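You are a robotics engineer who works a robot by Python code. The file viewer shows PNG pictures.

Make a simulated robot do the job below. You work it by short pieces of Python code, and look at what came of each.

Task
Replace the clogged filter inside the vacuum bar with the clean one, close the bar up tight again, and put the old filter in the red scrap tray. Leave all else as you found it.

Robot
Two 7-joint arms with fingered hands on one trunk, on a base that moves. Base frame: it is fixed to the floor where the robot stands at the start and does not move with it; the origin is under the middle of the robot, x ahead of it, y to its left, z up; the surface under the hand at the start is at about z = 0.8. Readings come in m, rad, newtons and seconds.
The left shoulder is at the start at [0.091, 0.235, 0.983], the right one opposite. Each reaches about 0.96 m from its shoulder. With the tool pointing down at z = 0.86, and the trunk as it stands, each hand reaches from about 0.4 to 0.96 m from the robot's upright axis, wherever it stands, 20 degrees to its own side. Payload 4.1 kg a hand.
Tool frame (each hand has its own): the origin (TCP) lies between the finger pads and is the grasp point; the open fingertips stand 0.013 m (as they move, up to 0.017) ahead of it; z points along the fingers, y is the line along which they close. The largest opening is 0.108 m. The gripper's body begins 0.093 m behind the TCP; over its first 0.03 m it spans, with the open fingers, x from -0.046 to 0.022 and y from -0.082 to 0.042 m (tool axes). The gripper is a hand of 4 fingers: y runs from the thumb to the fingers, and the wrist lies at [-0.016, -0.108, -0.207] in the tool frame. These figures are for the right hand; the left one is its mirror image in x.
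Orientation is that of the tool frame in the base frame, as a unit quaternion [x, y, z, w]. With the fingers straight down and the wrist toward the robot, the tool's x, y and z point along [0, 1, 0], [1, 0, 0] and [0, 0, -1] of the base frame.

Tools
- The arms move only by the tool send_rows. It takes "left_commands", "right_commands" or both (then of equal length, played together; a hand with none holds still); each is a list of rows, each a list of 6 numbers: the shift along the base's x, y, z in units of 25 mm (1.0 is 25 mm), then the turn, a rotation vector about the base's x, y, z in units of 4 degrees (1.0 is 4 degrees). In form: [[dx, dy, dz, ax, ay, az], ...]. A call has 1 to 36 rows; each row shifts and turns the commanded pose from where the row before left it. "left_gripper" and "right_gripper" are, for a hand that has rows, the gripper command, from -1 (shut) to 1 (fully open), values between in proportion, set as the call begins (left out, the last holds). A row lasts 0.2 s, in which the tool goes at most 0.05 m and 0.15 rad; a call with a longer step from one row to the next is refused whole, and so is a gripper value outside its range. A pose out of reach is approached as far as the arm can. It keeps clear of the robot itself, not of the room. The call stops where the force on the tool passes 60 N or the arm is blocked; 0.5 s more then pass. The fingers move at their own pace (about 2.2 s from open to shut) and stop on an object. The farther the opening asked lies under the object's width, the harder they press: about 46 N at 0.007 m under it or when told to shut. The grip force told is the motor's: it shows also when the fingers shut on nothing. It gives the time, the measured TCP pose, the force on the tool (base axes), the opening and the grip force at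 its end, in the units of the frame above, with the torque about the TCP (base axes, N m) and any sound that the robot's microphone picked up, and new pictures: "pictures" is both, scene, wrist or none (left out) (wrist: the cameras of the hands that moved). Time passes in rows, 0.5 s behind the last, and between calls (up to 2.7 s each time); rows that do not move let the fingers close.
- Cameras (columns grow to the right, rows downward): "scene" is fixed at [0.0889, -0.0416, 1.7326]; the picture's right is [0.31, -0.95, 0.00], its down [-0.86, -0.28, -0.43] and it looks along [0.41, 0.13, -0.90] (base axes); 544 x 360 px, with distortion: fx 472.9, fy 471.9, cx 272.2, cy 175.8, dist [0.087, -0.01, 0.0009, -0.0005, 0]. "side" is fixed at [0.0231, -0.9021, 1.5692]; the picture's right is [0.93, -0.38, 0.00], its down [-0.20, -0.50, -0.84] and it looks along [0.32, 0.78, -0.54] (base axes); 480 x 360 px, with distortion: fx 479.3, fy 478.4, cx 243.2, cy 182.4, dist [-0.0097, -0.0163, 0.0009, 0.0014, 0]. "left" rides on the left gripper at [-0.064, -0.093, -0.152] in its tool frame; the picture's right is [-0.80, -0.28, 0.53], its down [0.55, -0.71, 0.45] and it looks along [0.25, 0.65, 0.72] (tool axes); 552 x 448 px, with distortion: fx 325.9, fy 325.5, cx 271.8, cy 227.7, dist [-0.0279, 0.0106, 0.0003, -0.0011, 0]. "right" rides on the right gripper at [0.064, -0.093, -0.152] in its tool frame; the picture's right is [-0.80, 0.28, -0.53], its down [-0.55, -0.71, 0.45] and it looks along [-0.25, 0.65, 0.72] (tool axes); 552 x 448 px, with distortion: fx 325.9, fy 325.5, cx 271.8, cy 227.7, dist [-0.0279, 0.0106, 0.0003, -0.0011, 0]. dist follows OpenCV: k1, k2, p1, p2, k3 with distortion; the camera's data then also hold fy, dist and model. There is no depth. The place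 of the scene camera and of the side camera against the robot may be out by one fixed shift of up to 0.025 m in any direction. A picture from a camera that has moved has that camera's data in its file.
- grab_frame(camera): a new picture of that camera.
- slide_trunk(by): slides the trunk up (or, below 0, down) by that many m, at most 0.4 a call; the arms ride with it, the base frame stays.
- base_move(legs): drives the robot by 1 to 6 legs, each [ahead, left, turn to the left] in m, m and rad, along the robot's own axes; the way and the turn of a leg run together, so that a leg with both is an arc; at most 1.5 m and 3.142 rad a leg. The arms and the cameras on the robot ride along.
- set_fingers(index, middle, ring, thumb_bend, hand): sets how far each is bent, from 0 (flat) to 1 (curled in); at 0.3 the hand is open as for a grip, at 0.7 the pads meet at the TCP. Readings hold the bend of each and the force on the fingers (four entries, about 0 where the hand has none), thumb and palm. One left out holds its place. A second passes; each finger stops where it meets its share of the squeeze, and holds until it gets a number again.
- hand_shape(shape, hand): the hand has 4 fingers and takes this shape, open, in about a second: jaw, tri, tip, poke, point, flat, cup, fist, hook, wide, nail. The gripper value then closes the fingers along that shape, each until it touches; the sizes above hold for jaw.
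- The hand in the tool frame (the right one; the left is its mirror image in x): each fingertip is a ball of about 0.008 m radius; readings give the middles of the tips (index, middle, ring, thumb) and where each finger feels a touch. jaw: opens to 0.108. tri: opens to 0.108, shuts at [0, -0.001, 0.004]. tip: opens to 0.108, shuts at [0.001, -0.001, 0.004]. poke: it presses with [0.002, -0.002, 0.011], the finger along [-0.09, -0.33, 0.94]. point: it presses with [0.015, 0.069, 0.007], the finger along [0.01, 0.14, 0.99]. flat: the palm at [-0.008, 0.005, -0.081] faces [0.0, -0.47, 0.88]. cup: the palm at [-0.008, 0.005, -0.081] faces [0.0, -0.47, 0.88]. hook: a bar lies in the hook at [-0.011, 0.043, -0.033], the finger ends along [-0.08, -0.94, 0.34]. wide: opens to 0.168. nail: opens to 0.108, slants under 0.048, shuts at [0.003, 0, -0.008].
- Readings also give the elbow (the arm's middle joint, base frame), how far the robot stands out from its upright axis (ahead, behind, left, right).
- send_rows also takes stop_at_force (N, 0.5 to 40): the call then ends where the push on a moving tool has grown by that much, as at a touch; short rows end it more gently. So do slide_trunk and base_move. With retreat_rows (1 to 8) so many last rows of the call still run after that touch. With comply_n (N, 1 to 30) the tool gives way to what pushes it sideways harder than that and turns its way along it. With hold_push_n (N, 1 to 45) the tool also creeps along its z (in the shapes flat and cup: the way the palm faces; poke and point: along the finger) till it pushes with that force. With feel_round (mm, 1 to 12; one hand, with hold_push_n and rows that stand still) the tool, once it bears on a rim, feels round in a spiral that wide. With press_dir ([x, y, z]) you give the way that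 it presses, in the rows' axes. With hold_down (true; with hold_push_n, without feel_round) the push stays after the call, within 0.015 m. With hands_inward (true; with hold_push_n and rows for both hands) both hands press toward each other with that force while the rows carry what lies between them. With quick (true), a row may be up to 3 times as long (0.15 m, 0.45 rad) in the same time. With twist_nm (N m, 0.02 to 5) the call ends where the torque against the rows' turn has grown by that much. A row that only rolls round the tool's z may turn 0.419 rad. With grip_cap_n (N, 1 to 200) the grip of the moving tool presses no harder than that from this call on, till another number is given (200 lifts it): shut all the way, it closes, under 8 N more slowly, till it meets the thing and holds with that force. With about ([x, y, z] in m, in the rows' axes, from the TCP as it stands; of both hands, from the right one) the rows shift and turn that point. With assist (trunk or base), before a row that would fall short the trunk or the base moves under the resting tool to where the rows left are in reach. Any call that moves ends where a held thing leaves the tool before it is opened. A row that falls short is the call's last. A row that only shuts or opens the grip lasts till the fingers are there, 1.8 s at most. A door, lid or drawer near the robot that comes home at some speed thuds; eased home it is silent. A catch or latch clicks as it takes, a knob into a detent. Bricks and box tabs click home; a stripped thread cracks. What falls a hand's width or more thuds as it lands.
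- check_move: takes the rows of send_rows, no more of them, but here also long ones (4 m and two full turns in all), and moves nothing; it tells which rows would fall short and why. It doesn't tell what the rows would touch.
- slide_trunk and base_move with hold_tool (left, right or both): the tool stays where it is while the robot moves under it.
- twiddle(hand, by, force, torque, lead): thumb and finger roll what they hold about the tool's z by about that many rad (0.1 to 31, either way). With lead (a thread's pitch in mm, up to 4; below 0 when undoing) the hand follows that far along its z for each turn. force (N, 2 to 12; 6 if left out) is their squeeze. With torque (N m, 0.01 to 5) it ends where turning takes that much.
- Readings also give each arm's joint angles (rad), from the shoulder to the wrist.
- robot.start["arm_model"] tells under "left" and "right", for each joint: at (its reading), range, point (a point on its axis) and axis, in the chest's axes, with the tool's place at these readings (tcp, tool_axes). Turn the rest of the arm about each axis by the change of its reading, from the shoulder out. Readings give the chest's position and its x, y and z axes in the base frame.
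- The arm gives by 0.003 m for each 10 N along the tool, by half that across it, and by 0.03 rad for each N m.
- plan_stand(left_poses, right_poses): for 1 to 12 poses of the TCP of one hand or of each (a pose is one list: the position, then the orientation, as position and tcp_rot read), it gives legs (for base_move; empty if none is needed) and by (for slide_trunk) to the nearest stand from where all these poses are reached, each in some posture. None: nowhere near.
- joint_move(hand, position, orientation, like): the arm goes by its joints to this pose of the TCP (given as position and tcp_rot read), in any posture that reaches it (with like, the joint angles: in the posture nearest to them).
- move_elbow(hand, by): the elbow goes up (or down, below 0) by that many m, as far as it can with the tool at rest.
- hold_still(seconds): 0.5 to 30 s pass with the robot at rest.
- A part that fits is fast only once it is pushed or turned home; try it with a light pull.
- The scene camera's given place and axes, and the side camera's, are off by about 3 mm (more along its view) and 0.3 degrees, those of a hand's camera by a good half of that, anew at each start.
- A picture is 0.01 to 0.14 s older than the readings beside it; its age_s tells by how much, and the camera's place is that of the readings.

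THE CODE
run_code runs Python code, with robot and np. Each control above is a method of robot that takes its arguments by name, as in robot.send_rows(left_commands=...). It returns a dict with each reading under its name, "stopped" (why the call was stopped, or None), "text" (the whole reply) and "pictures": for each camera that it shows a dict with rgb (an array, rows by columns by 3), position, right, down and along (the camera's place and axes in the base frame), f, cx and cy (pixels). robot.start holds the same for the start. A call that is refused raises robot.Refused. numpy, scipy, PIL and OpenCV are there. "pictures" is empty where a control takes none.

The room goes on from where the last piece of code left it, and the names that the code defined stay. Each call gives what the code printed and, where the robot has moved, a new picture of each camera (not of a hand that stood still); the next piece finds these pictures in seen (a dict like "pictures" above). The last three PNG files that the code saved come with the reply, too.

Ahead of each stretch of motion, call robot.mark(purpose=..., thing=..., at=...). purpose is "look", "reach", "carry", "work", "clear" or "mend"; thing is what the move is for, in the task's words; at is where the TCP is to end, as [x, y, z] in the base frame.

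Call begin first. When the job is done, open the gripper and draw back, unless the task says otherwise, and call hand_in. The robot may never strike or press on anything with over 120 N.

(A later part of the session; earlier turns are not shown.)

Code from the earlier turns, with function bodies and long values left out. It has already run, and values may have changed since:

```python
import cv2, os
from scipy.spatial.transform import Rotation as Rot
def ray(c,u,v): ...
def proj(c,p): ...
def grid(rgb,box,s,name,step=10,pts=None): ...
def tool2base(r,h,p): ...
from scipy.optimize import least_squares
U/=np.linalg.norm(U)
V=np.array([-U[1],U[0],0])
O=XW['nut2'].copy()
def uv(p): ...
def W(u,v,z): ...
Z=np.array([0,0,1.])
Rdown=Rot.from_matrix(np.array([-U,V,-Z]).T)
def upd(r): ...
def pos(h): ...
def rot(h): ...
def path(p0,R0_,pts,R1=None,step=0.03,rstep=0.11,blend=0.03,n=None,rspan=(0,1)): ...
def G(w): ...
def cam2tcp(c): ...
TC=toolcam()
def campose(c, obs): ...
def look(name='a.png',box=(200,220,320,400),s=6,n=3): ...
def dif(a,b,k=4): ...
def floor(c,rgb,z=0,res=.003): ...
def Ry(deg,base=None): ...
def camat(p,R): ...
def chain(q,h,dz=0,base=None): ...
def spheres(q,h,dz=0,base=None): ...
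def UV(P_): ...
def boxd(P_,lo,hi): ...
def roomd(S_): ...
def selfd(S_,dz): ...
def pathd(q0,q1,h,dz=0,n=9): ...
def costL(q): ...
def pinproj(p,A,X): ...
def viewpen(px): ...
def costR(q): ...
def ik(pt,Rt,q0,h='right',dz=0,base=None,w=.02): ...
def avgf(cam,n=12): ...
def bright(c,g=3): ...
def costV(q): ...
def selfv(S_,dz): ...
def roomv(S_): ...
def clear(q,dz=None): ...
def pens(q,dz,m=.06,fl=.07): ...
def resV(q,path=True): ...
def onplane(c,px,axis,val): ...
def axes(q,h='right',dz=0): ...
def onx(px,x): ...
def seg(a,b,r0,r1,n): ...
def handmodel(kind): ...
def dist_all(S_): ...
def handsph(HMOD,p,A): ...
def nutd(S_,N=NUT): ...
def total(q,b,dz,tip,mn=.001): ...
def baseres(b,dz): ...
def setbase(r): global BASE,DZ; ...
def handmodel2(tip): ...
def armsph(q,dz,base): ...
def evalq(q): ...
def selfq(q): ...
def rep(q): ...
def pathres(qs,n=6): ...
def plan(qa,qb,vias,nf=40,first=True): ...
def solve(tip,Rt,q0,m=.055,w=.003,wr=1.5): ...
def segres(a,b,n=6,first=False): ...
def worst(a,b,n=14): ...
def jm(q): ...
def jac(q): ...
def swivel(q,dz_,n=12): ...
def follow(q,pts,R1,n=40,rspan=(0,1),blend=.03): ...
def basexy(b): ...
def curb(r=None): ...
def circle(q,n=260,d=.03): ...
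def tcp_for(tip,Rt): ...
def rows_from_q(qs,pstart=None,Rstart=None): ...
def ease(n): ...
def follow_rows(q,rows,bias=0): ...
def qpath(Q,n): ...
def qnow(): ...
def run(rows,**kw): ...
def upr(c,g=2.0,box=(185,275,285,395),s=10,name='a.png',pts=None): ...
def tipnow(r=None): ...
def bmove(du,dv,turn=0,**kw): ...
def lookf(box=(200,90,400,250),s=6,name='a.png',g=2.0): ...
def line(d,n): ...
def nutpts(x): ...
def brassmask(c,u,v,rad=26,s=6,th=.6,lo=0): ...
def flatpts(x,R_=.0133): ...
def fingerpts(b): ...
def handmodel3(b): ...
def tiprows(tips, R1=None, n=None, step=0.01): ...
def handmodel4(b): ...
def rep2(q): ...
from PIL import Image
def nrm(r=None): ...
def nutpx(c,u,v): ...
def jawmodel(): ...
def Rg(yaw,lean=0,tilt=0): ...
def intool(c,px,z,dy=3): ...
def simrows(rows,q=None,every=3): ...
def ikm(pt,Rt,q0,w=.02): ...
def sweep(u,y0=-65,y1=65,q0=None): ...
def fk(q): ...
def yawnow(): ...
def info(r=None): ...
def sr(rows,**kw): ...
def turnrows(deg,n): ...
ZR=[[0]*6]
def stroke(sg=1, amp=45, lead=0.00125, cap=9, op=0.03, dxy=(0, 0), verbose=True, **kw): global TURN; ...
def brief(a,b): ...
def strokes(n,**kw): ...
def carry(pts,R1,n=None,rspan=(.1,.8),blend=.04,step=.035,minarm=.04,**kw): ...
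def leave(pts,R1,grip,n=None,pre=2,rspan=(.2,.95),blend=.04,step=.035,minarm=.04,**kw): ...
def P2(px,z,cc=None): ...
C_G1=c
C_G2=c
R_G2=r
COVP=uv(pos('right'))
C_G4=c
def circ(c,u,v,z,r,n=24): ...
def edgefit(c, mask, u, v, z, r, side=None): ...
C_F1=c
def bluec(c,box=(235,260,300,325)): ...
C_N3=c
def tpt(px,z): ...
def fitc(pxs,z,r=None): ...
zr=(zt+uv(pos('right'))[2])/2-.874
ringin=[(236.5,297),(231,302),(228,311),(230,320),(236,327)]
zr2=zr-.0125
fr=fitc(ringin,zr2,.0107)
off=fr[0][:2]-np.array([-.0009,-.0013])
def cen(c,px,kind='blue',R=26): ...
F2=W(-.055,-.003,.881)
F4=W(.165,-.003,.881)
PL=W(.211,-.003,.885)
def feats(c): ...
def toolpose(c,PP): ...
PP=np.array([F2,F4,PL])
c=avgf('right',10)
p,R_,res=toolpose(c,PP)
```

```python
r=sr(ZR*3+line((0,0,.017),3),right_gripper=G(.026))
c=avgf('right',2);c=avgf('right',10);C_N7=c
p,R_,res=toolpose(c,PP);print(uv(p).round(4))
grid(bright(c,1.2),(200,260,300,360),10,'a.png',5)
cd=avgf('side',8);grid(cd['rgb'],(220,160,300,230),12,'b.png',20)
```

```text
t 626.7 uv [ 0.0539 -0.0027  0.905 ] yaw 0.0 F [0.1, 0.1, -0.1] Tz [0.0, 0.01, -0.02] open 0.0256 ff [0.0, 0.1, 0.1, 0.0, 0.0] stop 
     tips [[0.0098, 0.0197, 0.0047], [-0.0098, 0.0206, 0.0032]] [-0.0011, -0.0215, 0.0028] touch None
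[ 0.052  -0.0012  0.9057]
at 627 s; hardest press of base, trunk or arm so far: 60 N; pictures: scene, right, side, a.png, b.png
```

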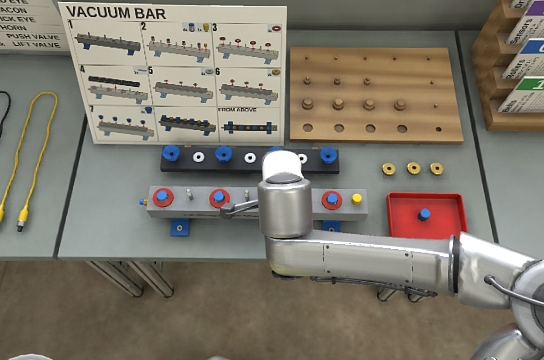

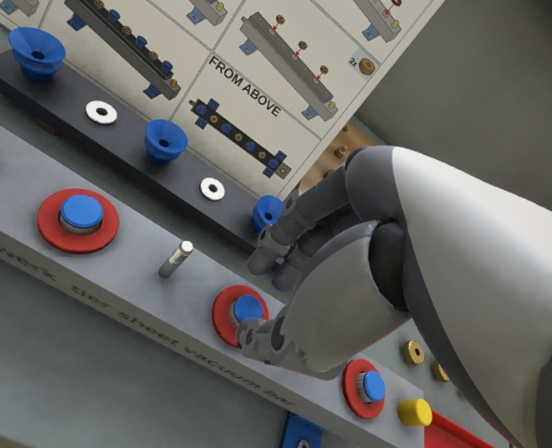

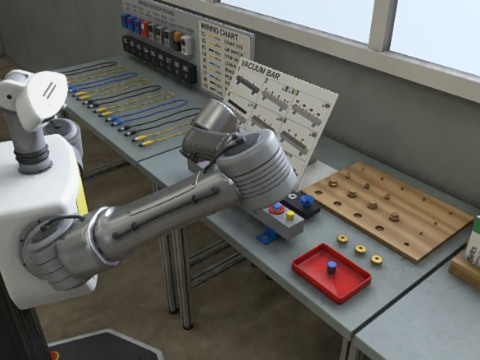

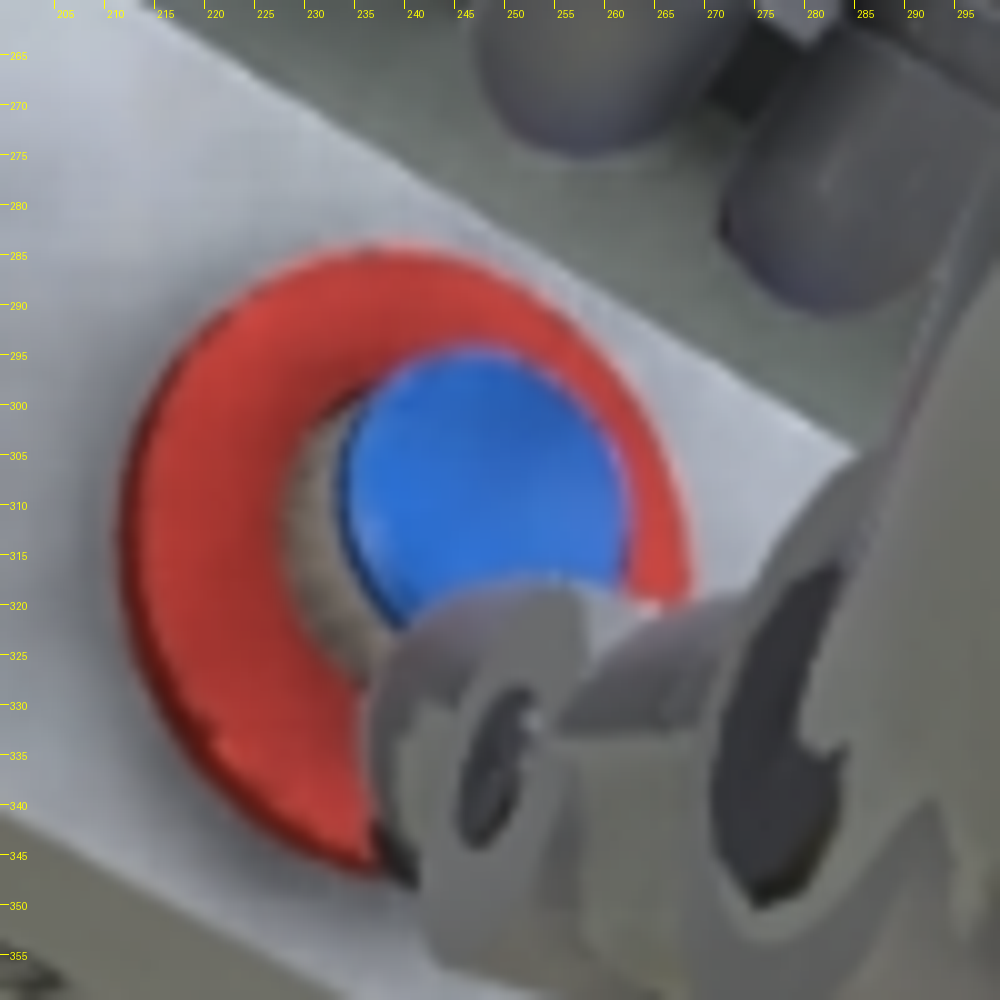

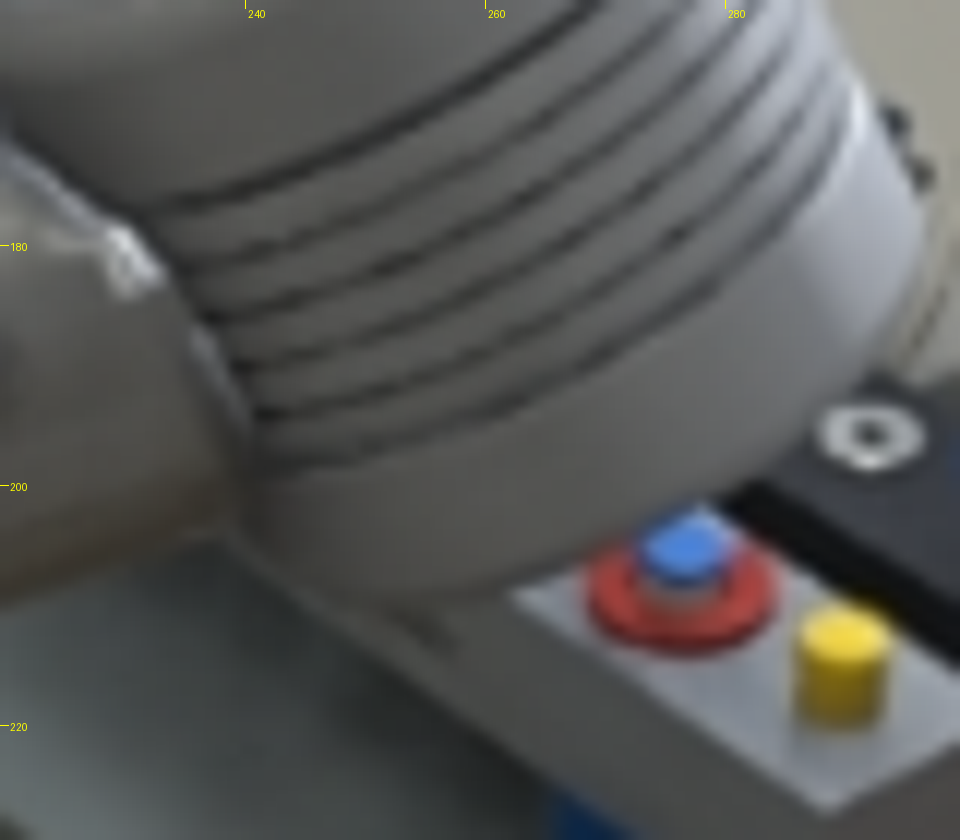

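```python
def inw(c,px,z,pose=None):
    p,R_=(pose or toolpose(c,PP))[:2];o,d=ray(TC,px[0],px[1]-3);o=p+R_.apply(o);d=R_.apply(d);return uv(o+d*((z-o[2])/d[2])).round(4)
for z in(.8802,.8822,.8842): print(z,inw(c,(248,309.2),z))
im=Image.new('RGB',(1400,700))
grid(C_F1['rgb'],(205,268,275,338),10,'a.png',5);im.paste(Image.open('a.png'),(0,0))
grid(c['rgb'],(205,273,275,343),10,'a.png',5);im.paste(Image.open('a.png'),(700,0));im.save('a.png')
```

```text
0.8802 [ 0.0547 -0.0003  0.8802]
0.8822 [ 0.0539 -0.0014  0.8822]
0.8842 [ 0.0531 -0.0025  0.8842]
at 627 s; hardest press of base, trunk or arm so far: 60 N; pictures: a.png
```

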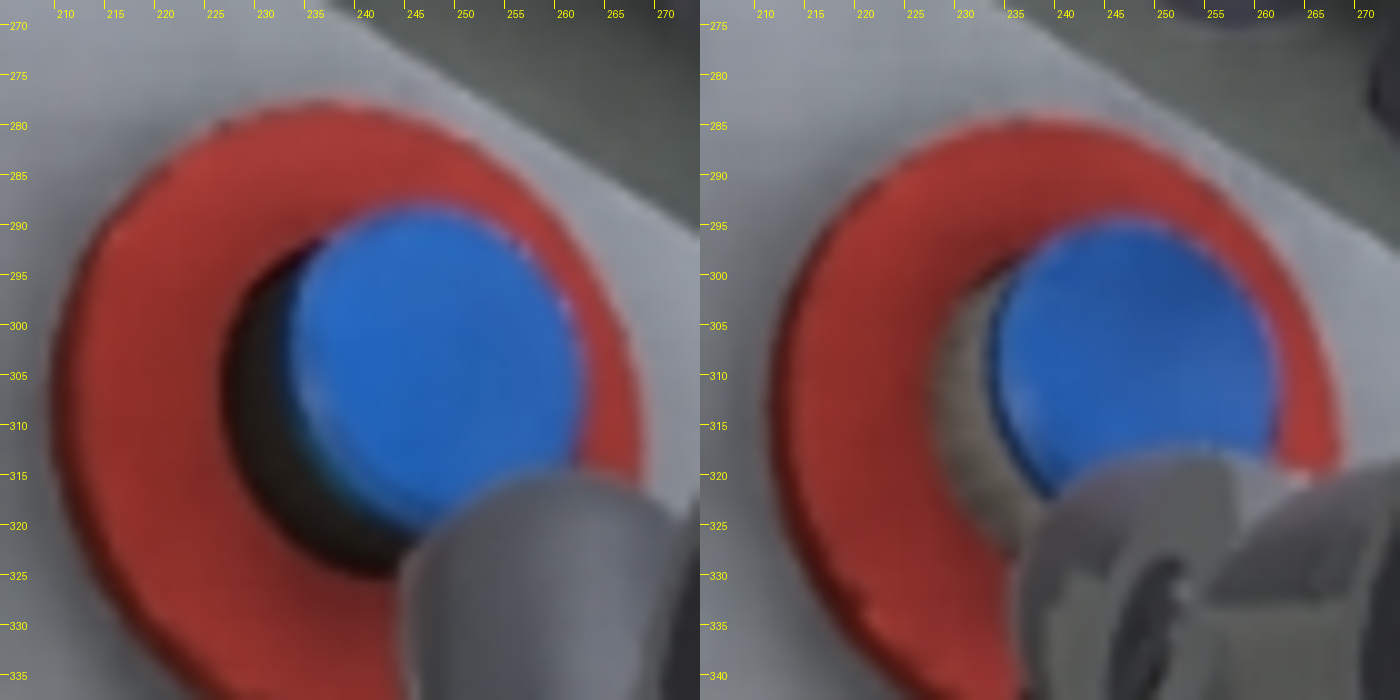

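```python
robot.mark(purpose='work',thing='press the clean filter home',at=list(W(.055,.0205,.895)))
r=sr(path(pos('right'),rot('right'),[W(.055,.0205,.903)],None,n=3)+line((0,0,-.012),8),stop_at_force=6)
if r.get('right_touch'): print([uv(tool2base(r,'right',t)).round(4) for t in r['right_touch'] if t])
print(r['text'][-600:])
```

```text
t 629.5 uv [0.0563 0.0199 0.8989] yaw 0.0 F [0.3, -0.6, -0.1] Tz [0.0, -0.02, 0.01] open 0.0263 ff [0.0, 0.0, 0.0, 0.0, 0.1] stop stopped in row 10 (right hand): the force on the tool changed by as mu
     tips [[0.0098, 0.0197, 0.0047], [-0.0098, 0.0206, 0.0032]] [-0.0011, -0.0215, 0.0028] touch None
]
right_elbow: [0.2805, -0.3066, 1.1727]
right joints allow a turn about the tool's z of: [2.094, -4.014]
trunk travel left (down, up): [-0.479, 0.461]
robot x, y, heading: [-0.1215, 0.0566, -0.051]
stands out: [0.623, 0.289, 0.605, 0.414]
chest position: [-0.1142, 0.0593, 0.9731]
chest axes: [[0.9988, -0.0488, -0.0014], [0.0488, 0.9988, -0.0012], [0.0015, 0.0011, 1.0]]
hardest press of base, trunk or arm so far: 60 N
stops so far: 1
stopped in row 10 (right hand): the force on the tool changed by as much as was asked; the commanded pose now lies on the row's line, as far along as the tool got
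at 629 s; hardest press of base, trunk or arm so far: 60 N; pictures: scene, right, side
```

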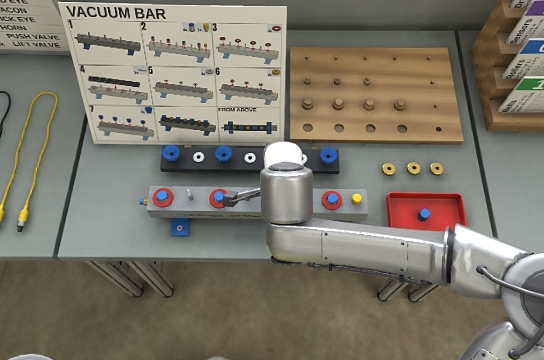

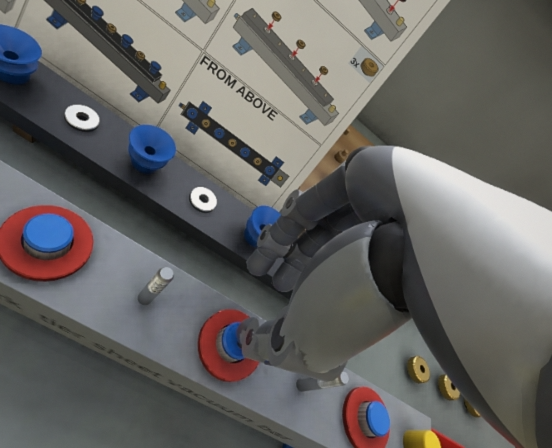

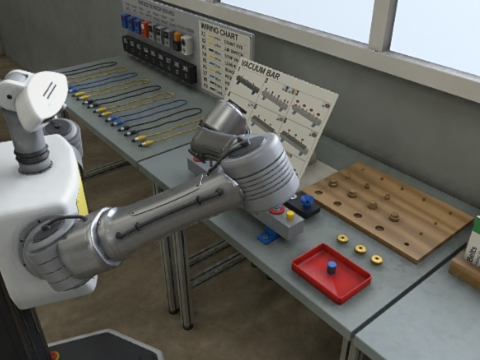

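```python
robot.mark(purpose='reach',thing='cover of the vacuum bar',at=list(W(*COVP)))
r=carry([(.05,.03,.935),(COVP[0],COVP[1],.93),(COVP[0],COVP[1],.90)],None,n=9,blend=.025)
r=upd(robot.hand_shape(shape='jaw',hand='right'));info(r)
c=avgf('right',2);c=avgf('right',10);C_H0=c
Image.fromarray(np.clip(c['rgb'],0,255).astype(np.uint8)).resize((1104,896),Image.LANCZOS).save('b.png')
print(COVP)
```

```text
t 631.6 uv [-0.0038  0.111   0.8985] yaw 0.0 F [0.0, -0.7, -1.1] Tz [-0.01, 0.01, -0.01] open 0.0263 ff [0.1, 0.0, 0.1, 0.1, 0.0] stop 
     tips [[0.0098, 0.0197, 0.0047], [-0.0098, 0.0206, 0.0032]] [-0.0011, -0.0215, 0.0028] touch None
     elbow [ 0.3  -0.19  1.16] [ 1.95  0.56 -1.58  1.82  1.27 -1.12  1.48]
t 632.5 uv [-0.0034  0.1108  0.8985] yaw 0.0 F [-0.4, -0.2, 0.2] Tz [0.02, 0.06, -0.01] open 0.1054 ff [0.0, 0.0, 0.0, 0.1, 0.0] stop 
     tips [[0.0091, 0.0562, 0.005], [-0.0099, 0.0611, 0.0047]] [-0.0077, -0.0604, 0.002] touch None
[-0.0021  0.1089  0.8254]
at 633 s; hardest press of base, trunk or arm so far: 60 N; pictures: scene, right, side, b.png
```

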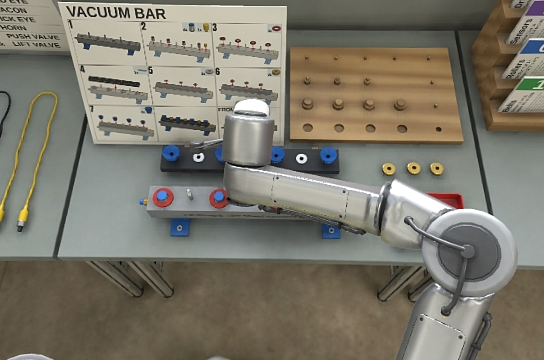

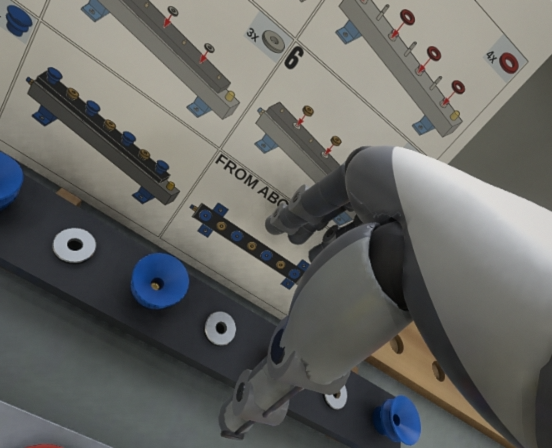

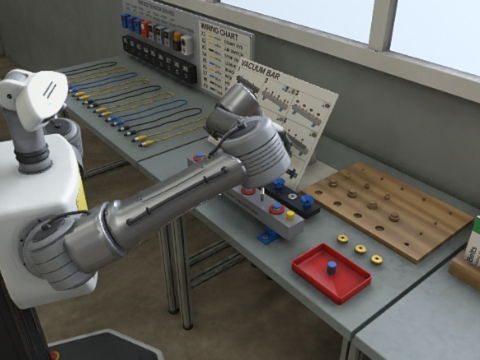

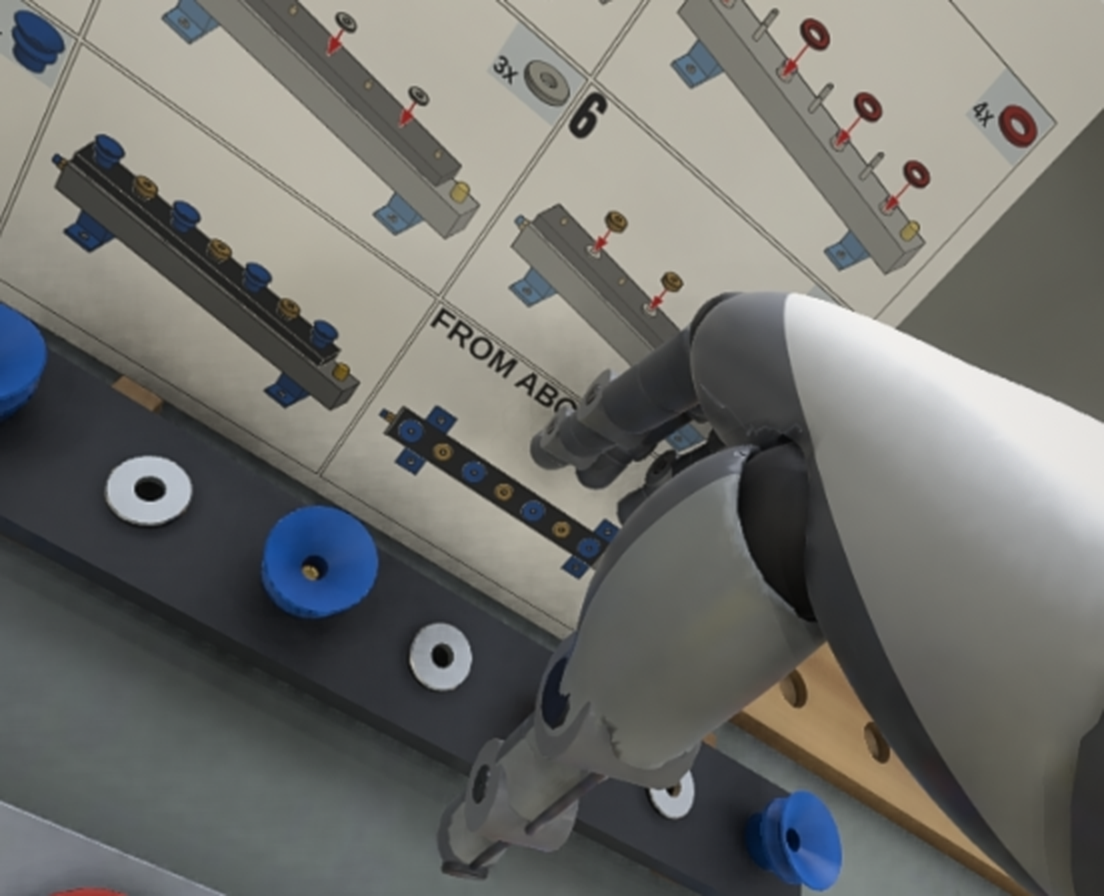

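```python
rows=path(pos('right'),rot('right'),[W(COVP[0],COVP[1],.875)],None,n=6)+line((0,0,-.0495),6)
r=sr(rows,right_gripper=G(.061),stop_at_force=5)
if not r['stopped']:
    c=avgf('right',2);c=avgf('right',8);C_H1=c
    im=Image.new('RGB',(1104,448));im.paste(Image.fromarray(C_G4['rgb']),(0,0));im.paste(Image.fromarray(c['rgb']),(552,0));im.save('a.png')
    def wash(c,pxs=((91,180),(275,295),(411,378)),R=34):
        out=[]
        for px in pxs:
            x0,y0=int(px[0])-R,int(px[1])-R;a=c['rgb'].astype(float)[y0:y0+2*R,x0:x0+2*R].mean(2)
            m=(a>110).astype(np.uint8);n,lab=cv2.connectedComponents(m)
            cs_=[cv2.findContours((lab==i).astype(np.uint8),cv2.RETR_CCOMP,cv2.CHAIN_APPROX_NONE) for i in range(1,n)]
            best=None
            for cn,h in cs_:
                for k,x in enumerate(cn):
                    if h[0][k][3]>=0 and len(x)>12:
                        e=x[:,0,:].mean(0)+[x0+.5,y0+.5]
                        if best is None or np.linalg.norm(e-px)<np.linalg.norm(best-px): best=e
            out.append(None if best is None else best.round(1).tolist())
        return out
    for nm in['C_G2','C_G3','C_G4','C_H1']: print(nm,wash(globals()[nm]))
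```

```text
t 636.2 uv [-0.0032  0.1087  0.8229] yaw 0.0 F [-0.3, -0.9, 0.1] Tz [-0.03, -0.01, -0.03] open 0.0609 ff [0.0, 0.3, 0.0, 0.0, 0.1] stop 
     tips [[0.0084, 0.0389, 0.0034], [-0.0099, 0.0384, 0.0042]] [-0.0045, -0.038, 0.0031] touch None
C_G2 [[92.0, 179.0], [276.9, 293.2], [412.7, 378.2]]
C_G3 [[92.0, 178.5], None, [412.1, 378.4]]
C_G4 [[91.4, 178.4], [276.0, 293.5], [412.6, 379.0]]
C_H1 [[92.8, 175.6], [277.2, 292.6], [413.7, 378.7]]
at 636 s; hardest press of base, trunk or arm so far: 60 N; pictures: scene, right, side, a.png
```

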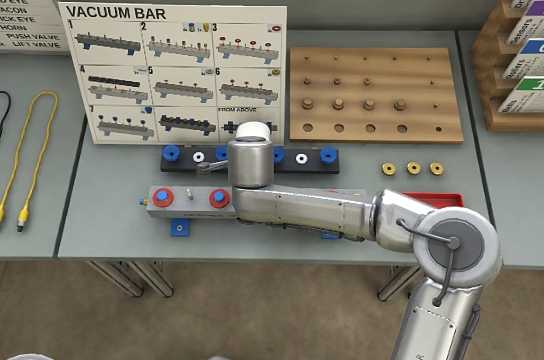

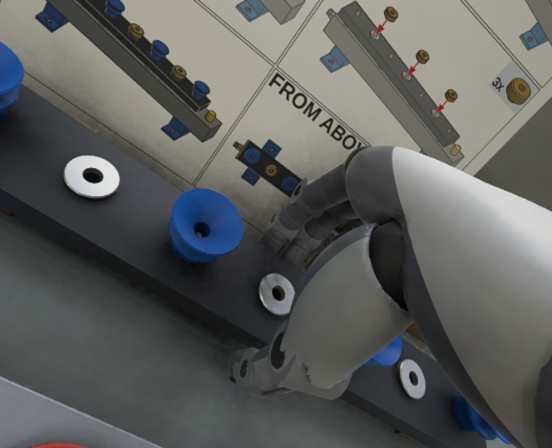

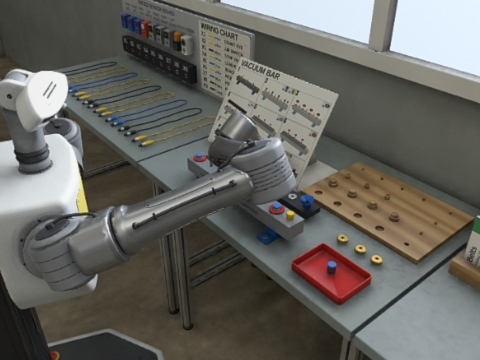

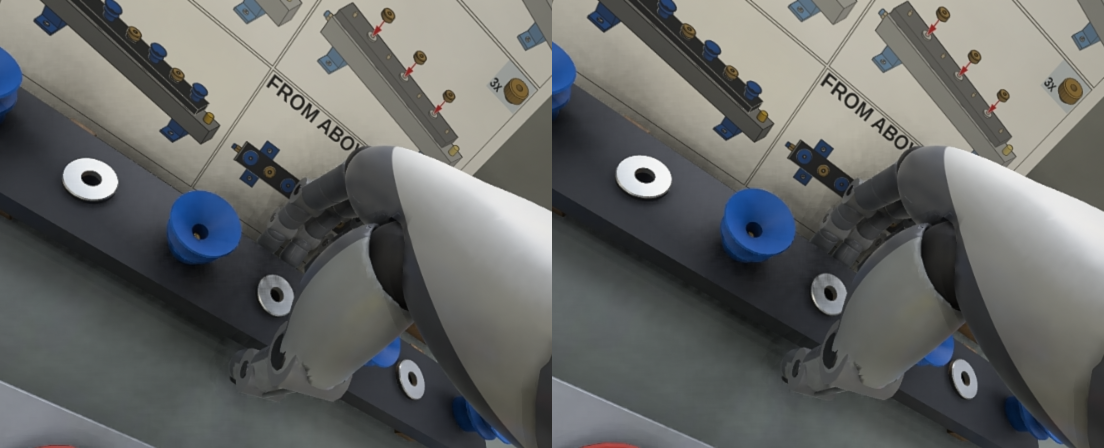

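```python
r=sr(line((0.0003,0,.0016),1)+ZR*6,right_gripper=-1,grip_cap_n=30)
print(r.get('right_mean force'))
robot.mark(purpose='carry',thing='cover back onto the bar',at=list(W(-.002,-.003,.886)))
if r.get('right_touch') and all(r['right_touch']):
    r=sr(line((0,0,.008),4)+ZR)
    c=avgf('right',2);c=avgf('right',8);C_H2=c;print(wash(c))
    Image.fromarray(np.clip(c['rgb'],0,255).astype(np.uint8)).resize((1104,896),Image.LANCZOS).save('b.png')
```

```text
t 638.0 uv [-0.0027  0.1068  0.8258] yaw 0.1 F [0.7, -0.5, -0.2] Tz [-0.03, 0.04, 0.07] open 0.0416 ff [15.4, 9.1, 4.4, 0.0, 29.0] stop 
     tips [[0.0072, 0.0303, 0.0039], [-0.01, 0.0309, 0.0037]] [-0.0025, -0.0314, 0.0026] touch [[0.0084, 0.0258, 0.0043], [-0.0107, 0.0265, 0.0047], [-0.0277, 0.0258, -0.0001], [-0.0032, -0.0262, 0.0038]]
[0.53, -0.52, -0.09]
t 639.5 uv [-0.0011  0.1073  0.833 ] yaw 0.0 F [0.8, -1.2, -5.2] Tz [0.01, 0.02, 0.0] open 0.0411 ff [15.4, 9.1, 4.3, 0.0, 29.0] stop 
     tips [[0.0085, 0.0309, 0.0039], [-0.01, 0.0309, 0.0037]] [-0.0025, -0.0314, 0.0026] touch [[0.0083, 0.0254, 0.0036], [-0.0101, 0.0258, 0.0041], [-0.0287, 0.0268, -0.0007], [-0.0027, -0.0259, 0.0024]]
[[91.0, 174.8], [274.0, 293.0], [408.9, 379.5]]
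at 639 s; hardest press of base, trunk or arm so far: 60 N; pictures: scene, right, side, b.png
```

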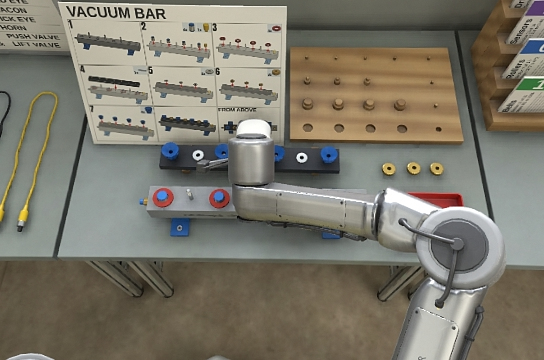

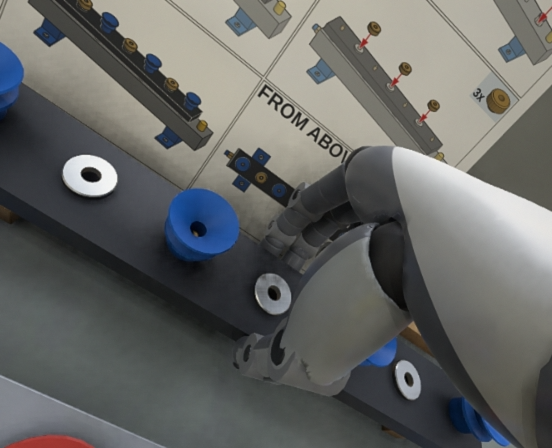

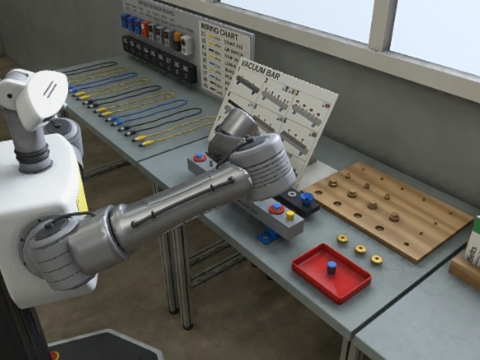

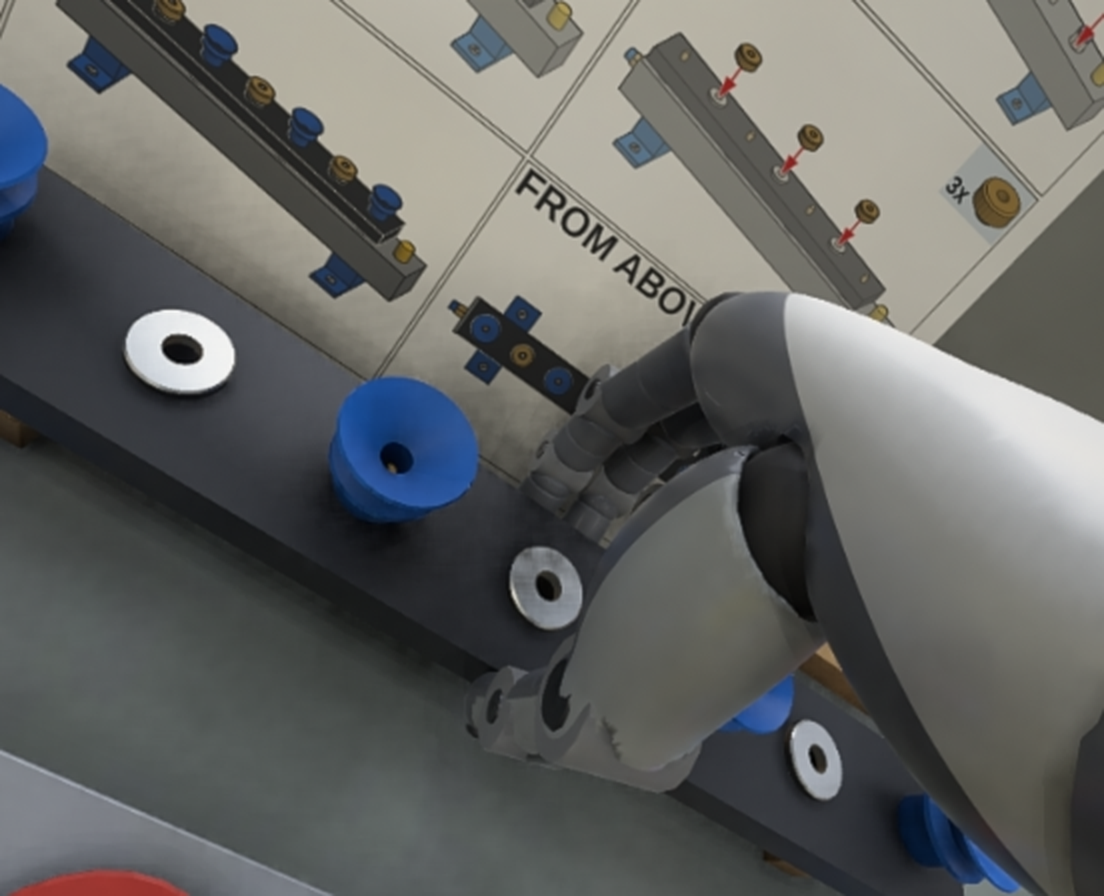

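```python
w0=np.array([tpt(p,-.006) for p in wash(C_G2)]);w1=np.array([tpt(p,-.006) for p in wash(C_H2)])
print(w0.round(4),w1.round(4),(w1-w0).round(4))
print('G2 pose',uv(cam2tcp(C_G2)[0]),uv(R_G2['right_position']),np.degrees((cam2tcp(C_G2)[1]*Rdown.inv()).as_rotvec()))
dy=np.arctan2(w1[0,1]-w1[2,1],w1[0,0]-w1[2,0])-np.arctan2(w0[0,1]-w0[2,1],w0[0,0]-w0[2,0]);print(np.degrees(dy))
sh=(w1-w0).mean(0)
tgt=W(-.0008,-.0025,.934)-Rdown.apply([sh[0],sh[1],0])
R1=Rdown*Rot.from_euler('z',-dy*.7)
t_=uv(tgt);print(t_)
p0=uv(pos('right'))
r=carry([(p0[0],p0[1],.935),(t_[0],.03,.94),tuple(t_)],R1,n=16,blend=.025,tail=0) if False else carry([(p0[0],p0[1],.938),(t_[0],.03,.94),tuple(t_)],R1,n=16,blend=.025)
c=avgf('right',3);c=avgf('right',12);C_H3=c;print(wash(c))
im=Image.new('RGB',(1104,448));im.paste(Image.fromarray(C_G2['rgb']),(0,0));im.paste(Image.fromarray(c['rgb']),(552,0));im.save('a.png')
```

```text
[[ 0.1078  0.0009 -0.006 ]
 [-0.0031  0.0018 -0.006 ]
 [-0.115   0.0016 -0.006 ]] [[ 0.1095  0.0026 -0.006 ]
 [-0.0014  0.0009 -0.006 ]
 [-0.1114 -0.0007 -0.006 ]] [[ 0.0017  0.0017  0.    ]
 [ 0.0017 -0.0009  0.    ]
 [ 0.0036 -0.0024  0.    ]]
G2 pose [-0.0028 -0.0033  0.9332] [-0.0007 -0.0016  0.9339] [-0.1149  0.021   0.0695]
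1.056874629545761
[ 0.0015 -0.002   0.934 ]
t 643.2 uv [0.0001 0.0002 0.9362] yaw 0.6 F [0.2, -0.4, -5.2] Tz [-0.03, -0.02, 0.0] open 0.0409 ff [15.5, 9.1, 4.6, 0.0, 29.0] stop 
     tips [[0.0096, 0.0295, 0.0044], [-0.01, 0.0309, 0.0037]] [-0.0025, -0.0314, 0.0026] touch [[0.0089, 0.0256, 0.0034], [-0.0099, 0.0264, 0.0038], [-0.0279, 0.026, -0.0001], [-0.0036, -0.0265, 0.0027]]
     elbow [ 0.33 -0.24  1.2 ] [ 2.06  0.73 -1.52  2.18  1.34 -1.2   1.65]
[[88.2, 177.6], [273.2, 293.0], [409.8, 377.5]]
at 643 s; hardest press of base, trunk or arm so far: 60 N; pictures: scene, right, side, a.png
```

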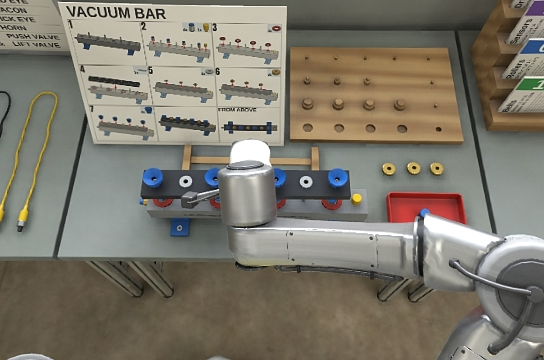

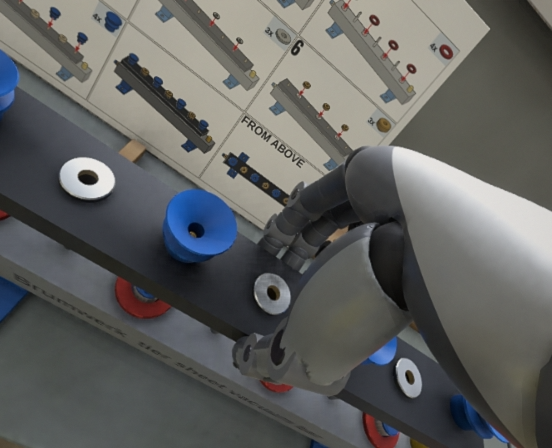

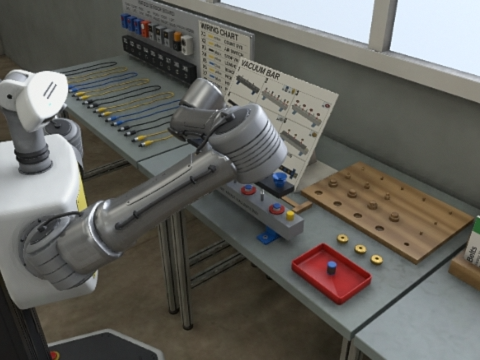

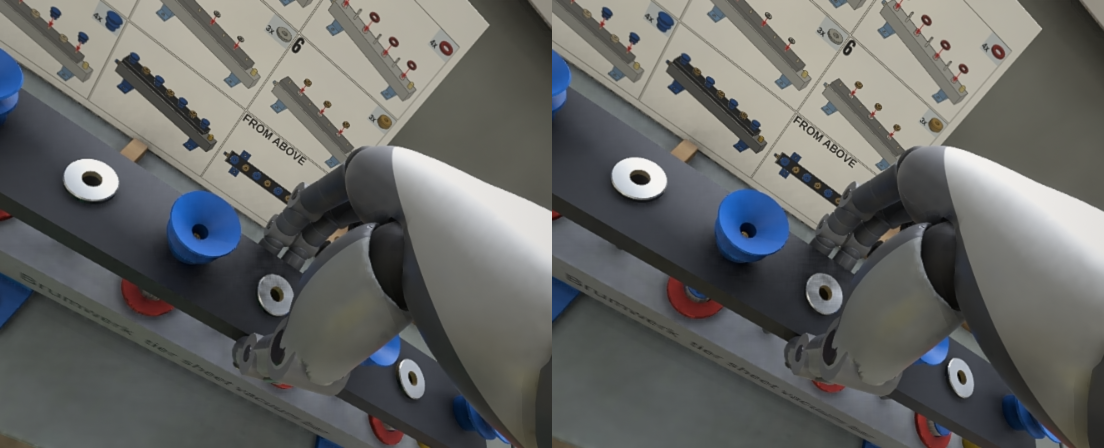

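```python
def gray(c): return cv2.cvtColor(c['rgb'],cv2.COLOR_RGB2GRAY)
def track(c0,c1,pts,win=21,init=None):
    g0,g1=gray(c0),gray(c1)
    def nz(g):
        g=g.astype(np.float32);m=cv2.GaussianBlur(g,(0,0),10);s=np.sqrt(cv2.GaussianBlur((g-m)**2,(0,0),10))+4
        return np.clip(128+45*(g-m)/s,0,255).astype(np.uint8)
    p0=np.array(pts,np.float32).reshape(-1,1,2)-.5
    kw={} if init is None else dict(flags=cv2.OPTFLOW_USE_INITIAL_FLOW)
    p1,s,e=cv2.calcOpticalFlowPyrLK(nz(g0),nz(g1),p0,None if init is None else (np.array(init,np.float32).reshape(-1,1,2)-.5),winSize=(win,win),maxLevel=1,criteria=(3,50,.001),**kw)
    return p1.reshape(-1,2)+.5,e.ravel()
P0G,R0G=W(-.0012,-.0028,.9335),Rdown   # nominal tool pose of picture G2
def wray(px,p=P0G,R_=R0G):
    o,d=ray(TC,px[0],px[1]-3);return uv(p+R_.apply(o)),uv(O+R_.apply(d))-uv(O)
def hit(px,n,k):
    o,d=wray(px);n=np.array(n);return o+d*((k-o@n)/(d@n))
sheet=((0,1,-.6),.16-.6*.801)
BG=[(p,sheet) for p in[(30,40),(75,72),(110,22),(125,62),(170,105),(205,142),(240,75),(225,30),(283,35),(278,85),(330,125),(250,125),(380,122),(445,47),(400,70),(345,12),(235,160)]]
BG+=[(p,((0,1,0),-.029)) for p in[(30,281),(60,296),(95,314),(122,330),(155,349),(190,366),(270,407),(300,421)]]
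BG+=[(p,((0,0,1),.872)) for p in[(150,311),(127,295),(390,440)]]+[((135,146),((0,0,1),.815)),((27,293),((0,0,1),.806))]
CV=[((91,180),.9395,61),((275,295),.9395,35),((411,378),.9395,39),((200,232),.955,21),((225,205),.9645,25),((180,210),.9645,25),((15,70),.9645,25),((385,355),.9645,21),((462,410),.95,23)]
def coverpose(c1,verbose=True,guess=(0,0,0)):
    X=np.array([W(*hit(p,*pl)) for p,pl in BG]);cp,cR=cam2tcp(c1)
    ini=proj(TC,cR.inv().apply(X-(cp+W(.0012,0,0)-W(0,0,0))))+[0,3]
    q1,e=track(C_G2,c1,[p for p,_ in BG],init=ini)
    f=lambda x:(proj(TC,(Rot.from_rotvec(x[3:])*R0G).inv().apply(X-(P0G+x[:3])))+[0,3]-q1).ravel()
    s=least_squares(f,np.zeros(6),loss='soft_l1',f_scale=.3,x_scale=[.001]*3+[.003]*3);p1,R1=P0G+s.x[:3],Rot.from_rotvec(s.x[3:])*R0G
    Y=np.array([W(*hit(p,(0,0,1),z)) for p,z,_ in CV]);y1=np.array([track(C_G2,c1,[p],w)[0][0] for p,_,w in CV]);c0=W(0,-.003,.93)
    g=lambda x:(proj(TC,R1.inv().apply(Rot.from_rotvec(x[3:]).apply(Y-c0)+c0+x[:3]-p1))+[0,3]-y1).ravel()
    s2=least_squares(g,np.zeros(6),loss='soft_l1',f_scale=.3,x_scale=[.001]*3+[.003]*3)
    B=np.array([U,V,Z])
    holes=[B@(Rot.from_rotvec(s2.x[3:]).apply(W(u,-.003,.9215)-c0)+c0+s2.x[:3]-W(u,-.003,.9215)) for u in(-.11,0,.11)]
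    if verbose:
        print('tool',uv(p1).round(4),np.degrees(B@s.x[3:]).round(2),'res',np.median(np.abs(s.fun)).round(2),np.abs(s.fun).max().round(1))
        print('cover shift',(B@s2.x[:3]).round(4),'rot uvz',np.degrees(B@s2.x[3:]).round(2),'res',s2.fun.round(1))
        print('holes (bottom) vs G2',np.round(holes,4))
    return B@s2.x[:3],B@s2.x[3:],np.array(holes)
_=coverpose(C_H3)
print('G1');_=coverpose(C_G1)
```

```text
tool [0.0011 0.0006 0.9357] [-0.19 -0.17  0.68] res 0.08 3.1
cover shift [0.0006 0.0031 0.0019] rot uvz [-0.16  0.04  0.79] res [ 0.1 -0.1  0.4 -0.   0.2  0.1  0.6  0.5 -1.  -1.8  0.7 -0.1 -0.5  0.2 -1.5 -0.4 -0.2  0.5]
holes (bottom) vs G2 [[0.0006 0.0016 0.0019]
 [0.0006 0.0031 0.0019]
 [0.0006 0.0046 0.0018]]
G1
tool [-0.0014 -0.0034  0.8924] [-0.94 -0.01 -0.11] res 0.61 93.6
cover shift [ 0.0002 -0.0008 -0.0419] rot uvz [-1.85 -0.21 -0.18] res [  0.7   1.6  -0.2  -0.    0.1  -0.2  -0.1   0.9 -19.2 -16.7   0.3   0.2  -0.   -1.8  -0.   -0.4   0.    0.4]
holes (bottom) vs G2 [[ 0.0002 -0.0008 -0.0423]
 [ 0.0002 -0.0011 -0.0419]
 [ 0.0002 -0.0015 -0.0415]]
at 643 s; hardest press of base, trunk or arm so far: 60 N; pictures: none, as the robot has not moved
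```

```python
from scipy.ndimage import map_coordinates
def patch3d(px,pl,h=9):
    return np.array([W(*hit((px[0]+i,px[1]+j),*pl)) for j in range(-h,h+1,1) for i in range(-h,h+1,1)])
BGP=[patch3d(p,pl) for p,pl in BG[:25]]
def gs(c,s=.8): return cv2.GaussianBlur(gray(c).astype(np.float32),(0,0),s)
def samp(g,X,p,R_):
    q=proj(TC,R_.inv().apply(X-p))+[0,3]-.5;v=map_coordinates(g,[q[:,1],q[:,0]],order=1,mode='nearest');v=v-v.mean();return v/(np.linalg.norm(v)+1e-6),q.mean(0)
def tooldense(c1,verbose=True):
    cp,cR=cam2tcp(c1);x=np.r_[cp-P0G,(cR*R0G.inv()).as_rotvec()];x0=x.copy();use=list(range(len(BGP)))
    for sg in(2.5,1.2,.8):
        g0,g1=gs(C_G2,sg),gs(c1,sg);ref=[samp(g0,X,P0G,R0G)[0] for X in BGP]
        def res(x,k): return samp(g1,BGP[k],P0G+x[:3],Rot.from_rotvec(x[3:])*R0G)[0]-ref[k]
        vis=[k for k in use if (lambda q:10<q[0]<540 and 10<q[1]<438)(samp(g1,BGP[k],P0G+x[:3],Rot.from_rotvec(x[3:])*R0G)[1])]
        f=lambda x:np.r_[np.concatenate([res(x,k) for k in vis]),(x[3:]-x0[3:])/.003*.05]
        x=least_squares(f,x,x_scale=[.001]*3+[.003]*3,diff_step=None,max_nfev=15).x
        e=np.array([np.linalg.norm(res(x,k)) for k in vis]);use=[k for k,v in zip(vis,e) if v<(.9 if sg>2 else .6)]
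    B=np.array([U,V,Z])
    if verbose: print('tool',uv(P0G+x[:3]).round(4),np.degrees(B@x[3:]).round(2),'stated',uv(cp).round(4),np.degrees(B@x0[3:]).round(2),len(use),np.median(e).round(2),[k for k in use if k>16])
    return P0G+x[:3],Rot.from_rotvec(x[3:])*R0G
def wcen(c):
    # outer-outline centres of the three washers
    out=[]
    for px,R in(((91,180),36),((275,295),26),((411,378),26)):
        x0,y0=int(px[0])-R,int(px[1])-R;a=cv2.resize(c['rgb'][y0:y0+2*R,x0:x0+2*R].mean(2).astype(np.float32),None,fx=4,fy=4,interpolation=cv2.INTER_CUBIC)
        m=(a>95).astype(np.uint8);cn=max(cv2.findContours(m,cv2.RETR_EXTERNAL,cv2.CHAIN_APPROX_NONE)[0],key=cv2.contourArea)
        M=cv2.moments(cv2.convexHull(cn));out.append([x0+(M['m10']/M['m00']+.5)/4,y0+(M['m01']/M['m00']+.5)/4])
    return np.array(out)
POS={}
for nm in['C_COV','C_G0','C_G1','C_G2','C_H3']:
    print(nm,end=' ');POS[nm]=tooldense(globals()[nm])
for nm in['C_G0','C_G1','C_G2','C_H3']: print(nm,wcen(globals()[nm]).round(1).tolist())
```

```text
C_COV tool [ 0.0001 -0.0014  0.94  ] [-0.15 -0.04  0.02] stated [-0.0009 -0.0009  0.9392] [-0.02 -0.12  0.16] 24 0.09 [17, 18, 19, 20, 21, 22, 24]
C_G0 tool [-0.002  -0.0033  0.886 ] [-0.45 -0.06  0.04] stated [-0.003  -0.0027  0.8862] [ 0.03 -0.09  0.21] 19 0.14 [17, 18, 19, 20, 21, 22, 23, 24]
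C_G1 tool [-0.0012 -0.0034  0.8898] [-0.33 -0.02 -0.03] stated [-0.0014 -0.0036  0.8887] [-0.05 -0.09  0.18] 18 0.12 [17, 18, 19, 20, 21, 22, 23]
C_G2 tool [-0.0012 -0.0028  0.9336] [-0.02 -0.01 -0.  ] stated [-0.0028 -0.0033  0.9332] [-0.05 -0.1   0.07] 25 0.0 [17, 18, 19, 20, 21, 22, 23, 24]
C_H3 tool [0.001  0.0006 0.9361] [-0.28 -0.22  0.64] stated [-0.0003  0.0018  0.9369] [-0.27 -0.33  0.78] 25 0.07 [17, 18, 19, 20, 21, 22, 23, 24]
C_G0 [[98.0, 171.7], [277.2, 294.1], [415.9, 378.5]]
C_G1 [[97.8, 172.9], [275.5, 294.9], [413.6, 378.7]]
C_G2 [[98.0, 172.4], [275.6, 294.7], [412.1, 378.6]]
C_H3 [[96.8, 172.5], [272.4, 293.7], [409.2, 377.6]]
at 643 s; hardest press of base, trunk or arm so far: 60 N; pictures: none, as the robot has not moved
```

```python
def mv(du,dv,dz,yaw=0,n=4,**kw):
    return sr([np.r_[(du*U+dv*V+dz*Z)/.025/n,0,0,yaw/4/n].tolist()]*n,**kw)
def cover_err(c):
    p1,R1=tooldense(c)
    Y=np.array([W(*hit(p,(0,0,1),z)) for p,z,_ in CV]);y1=np.array([track(C_G2,c,[p],w)[0][0] for p,_,w in CV]);c0=W(0,-.003,.93)
    g=lambda x:(proj(TC,R1.inv().apply(Rot.from_rotvec(x[3:]).apply(Y-c0)+c0+x[:3]-p1))+[0,3]-y1).ravel()
    s2=least_squares(g,np.zeros(6),loss='soft_l1',f_scale=.3,x_scale=[.001]*3+[.003]*3);B=np.array([U,V,Z])
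    holes=np.array([B@(Rot.from_rotvec(s2.x[3:]).apply(W(u,-.003,.9215)-c0)+c0+s2.x[:3]-W(u,-.003,.9215)) for u in(-.11,0,.11)])+[0,.0006,.9215]
    print('holes off target (du,dv,z)',holes.round(4).tolist(),'rot',np.degrees(B@s2.x[3:]).round(2),'res',np.abs(s2.fun).round(1));return holes
r=mv(-.0006,-.0037,-.011,-.8,n=5,stop_at_force=3)
c=avgf('right',3);c=avgf('right',12);C_H4=c;h=cover_err(c)
```

```text
t 644.7 uv [-0.0013 -0.0056  0.925 ] yaw 0.2 F [-0.3, -0.2, -4.5] Tz [-0.01, 0.01, 0.0] open 0.0409 ff [15.4, 9.1, 4.6, 0.0, 29.0] stop 
     tips [[0.0096, 0.0295, 0.0044], [-0.01, 0.0309, 0.0037]] [-0.0025, -0.0314, 0.0026] touch [[0.0091, 0.0262, 0.0043], [-0.0105, 0.0262, 0.0044], [-0.0269, 0.0253, -0.0001], [-0.0029, -0.0262, 0.0025]]
tool [-0.0012 -0.0048  0.925 ] [-0.37 -0.28  0.15] stated [-0.0026 -0.0049  0.9249] [-0.47 -0.34  0.3 ] 24 0.07 [17, 18, 19, 20, 21, 22, 23, 24]
holes off target (du,dv,z) [[-0.0017, -0.002, 0.9114], [-0.0017, -0.0017, 0.9121], [-0.0017, -0.0013, 0.9127]] rot [-0.97 -0.34  0.2 ] res [ 0.3  0.7  0.   0.1  0.1  0.1  0.2  0.3 33.4 24.7  0.5  0.1  0.2  0.2  1.8  1.2  0.1  0.4]
at 645 s; hardest press of base, trunk or arm so far: 60 N; pictures: scene, right, side
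```

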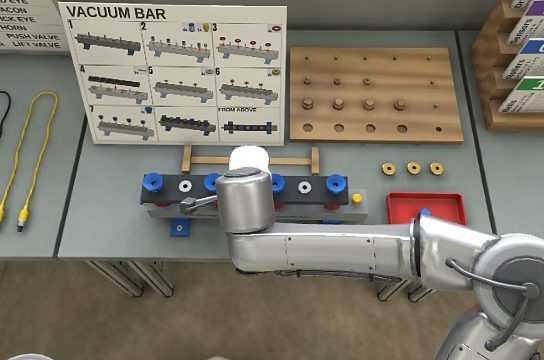

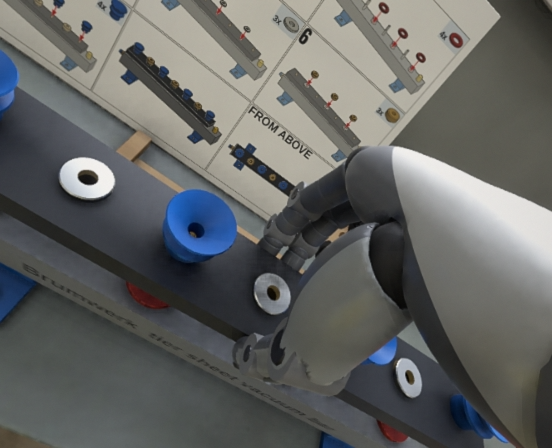

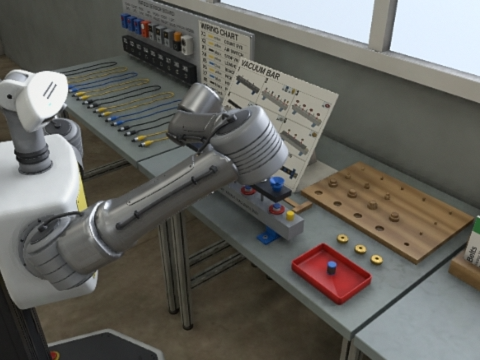

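```python
CV=[x for k,x in enumerate(CV) if k!=4]
r=mv(.0016,.0016,-.002,-.3,n=3,stop_at_force=3)
c=avgf('right',3);c=avgf('right',12);C_H5=c;h=cover_err(c)
```

```text
t 645.8 uv [ 0.0017 -0.0033  0.9249] yaw -0.3 F [0.7, -0.3, -5.1] Tz [0.0, 0.0, 0.01] open 0.0409 ff [15.5, 9.2, 4.4, 0.0, 29.0] stop 
     tips [[0.0096, 0.0295, 0.0044], [-0.01, 0.0309, 0.0037]] [-0.0025, -0.0314, 0.0026] touch [[0.0092, 0.026, 0.0042], [-0.0102, 0.0261, 0.0039], [-0.0267, 0.0268, 0.0002], [-0.0023, -0.0257, 0.0033]]
tool [ 0.0025 -0.0028  0.9237] [-0.48 -0.28 -0.35] stated [ 0.0019 -0.0027  0.9243] [-0.46 -0.31 -0.04] 23 0.09 [17, 18, 19, 20, 21, 22, 23, 24]
holes off target (du,dv,z) [[0.0016, -0.0002, 0.9126], [0.0016, -0.0002, 0.9122], [0.0016, -0.0002, 0.9118]] rot [-0.29  0.2   0.  ] res [ 1.5  0.9  0.5  0.2  0.3  0.   0.3  0.2  0.3  0.3  0.1 10.8  0.8  0.1  0.2  0.5]
at 646 s; hardest press of base, trunk or arm so far: 60 N; pictures: scene, side
```

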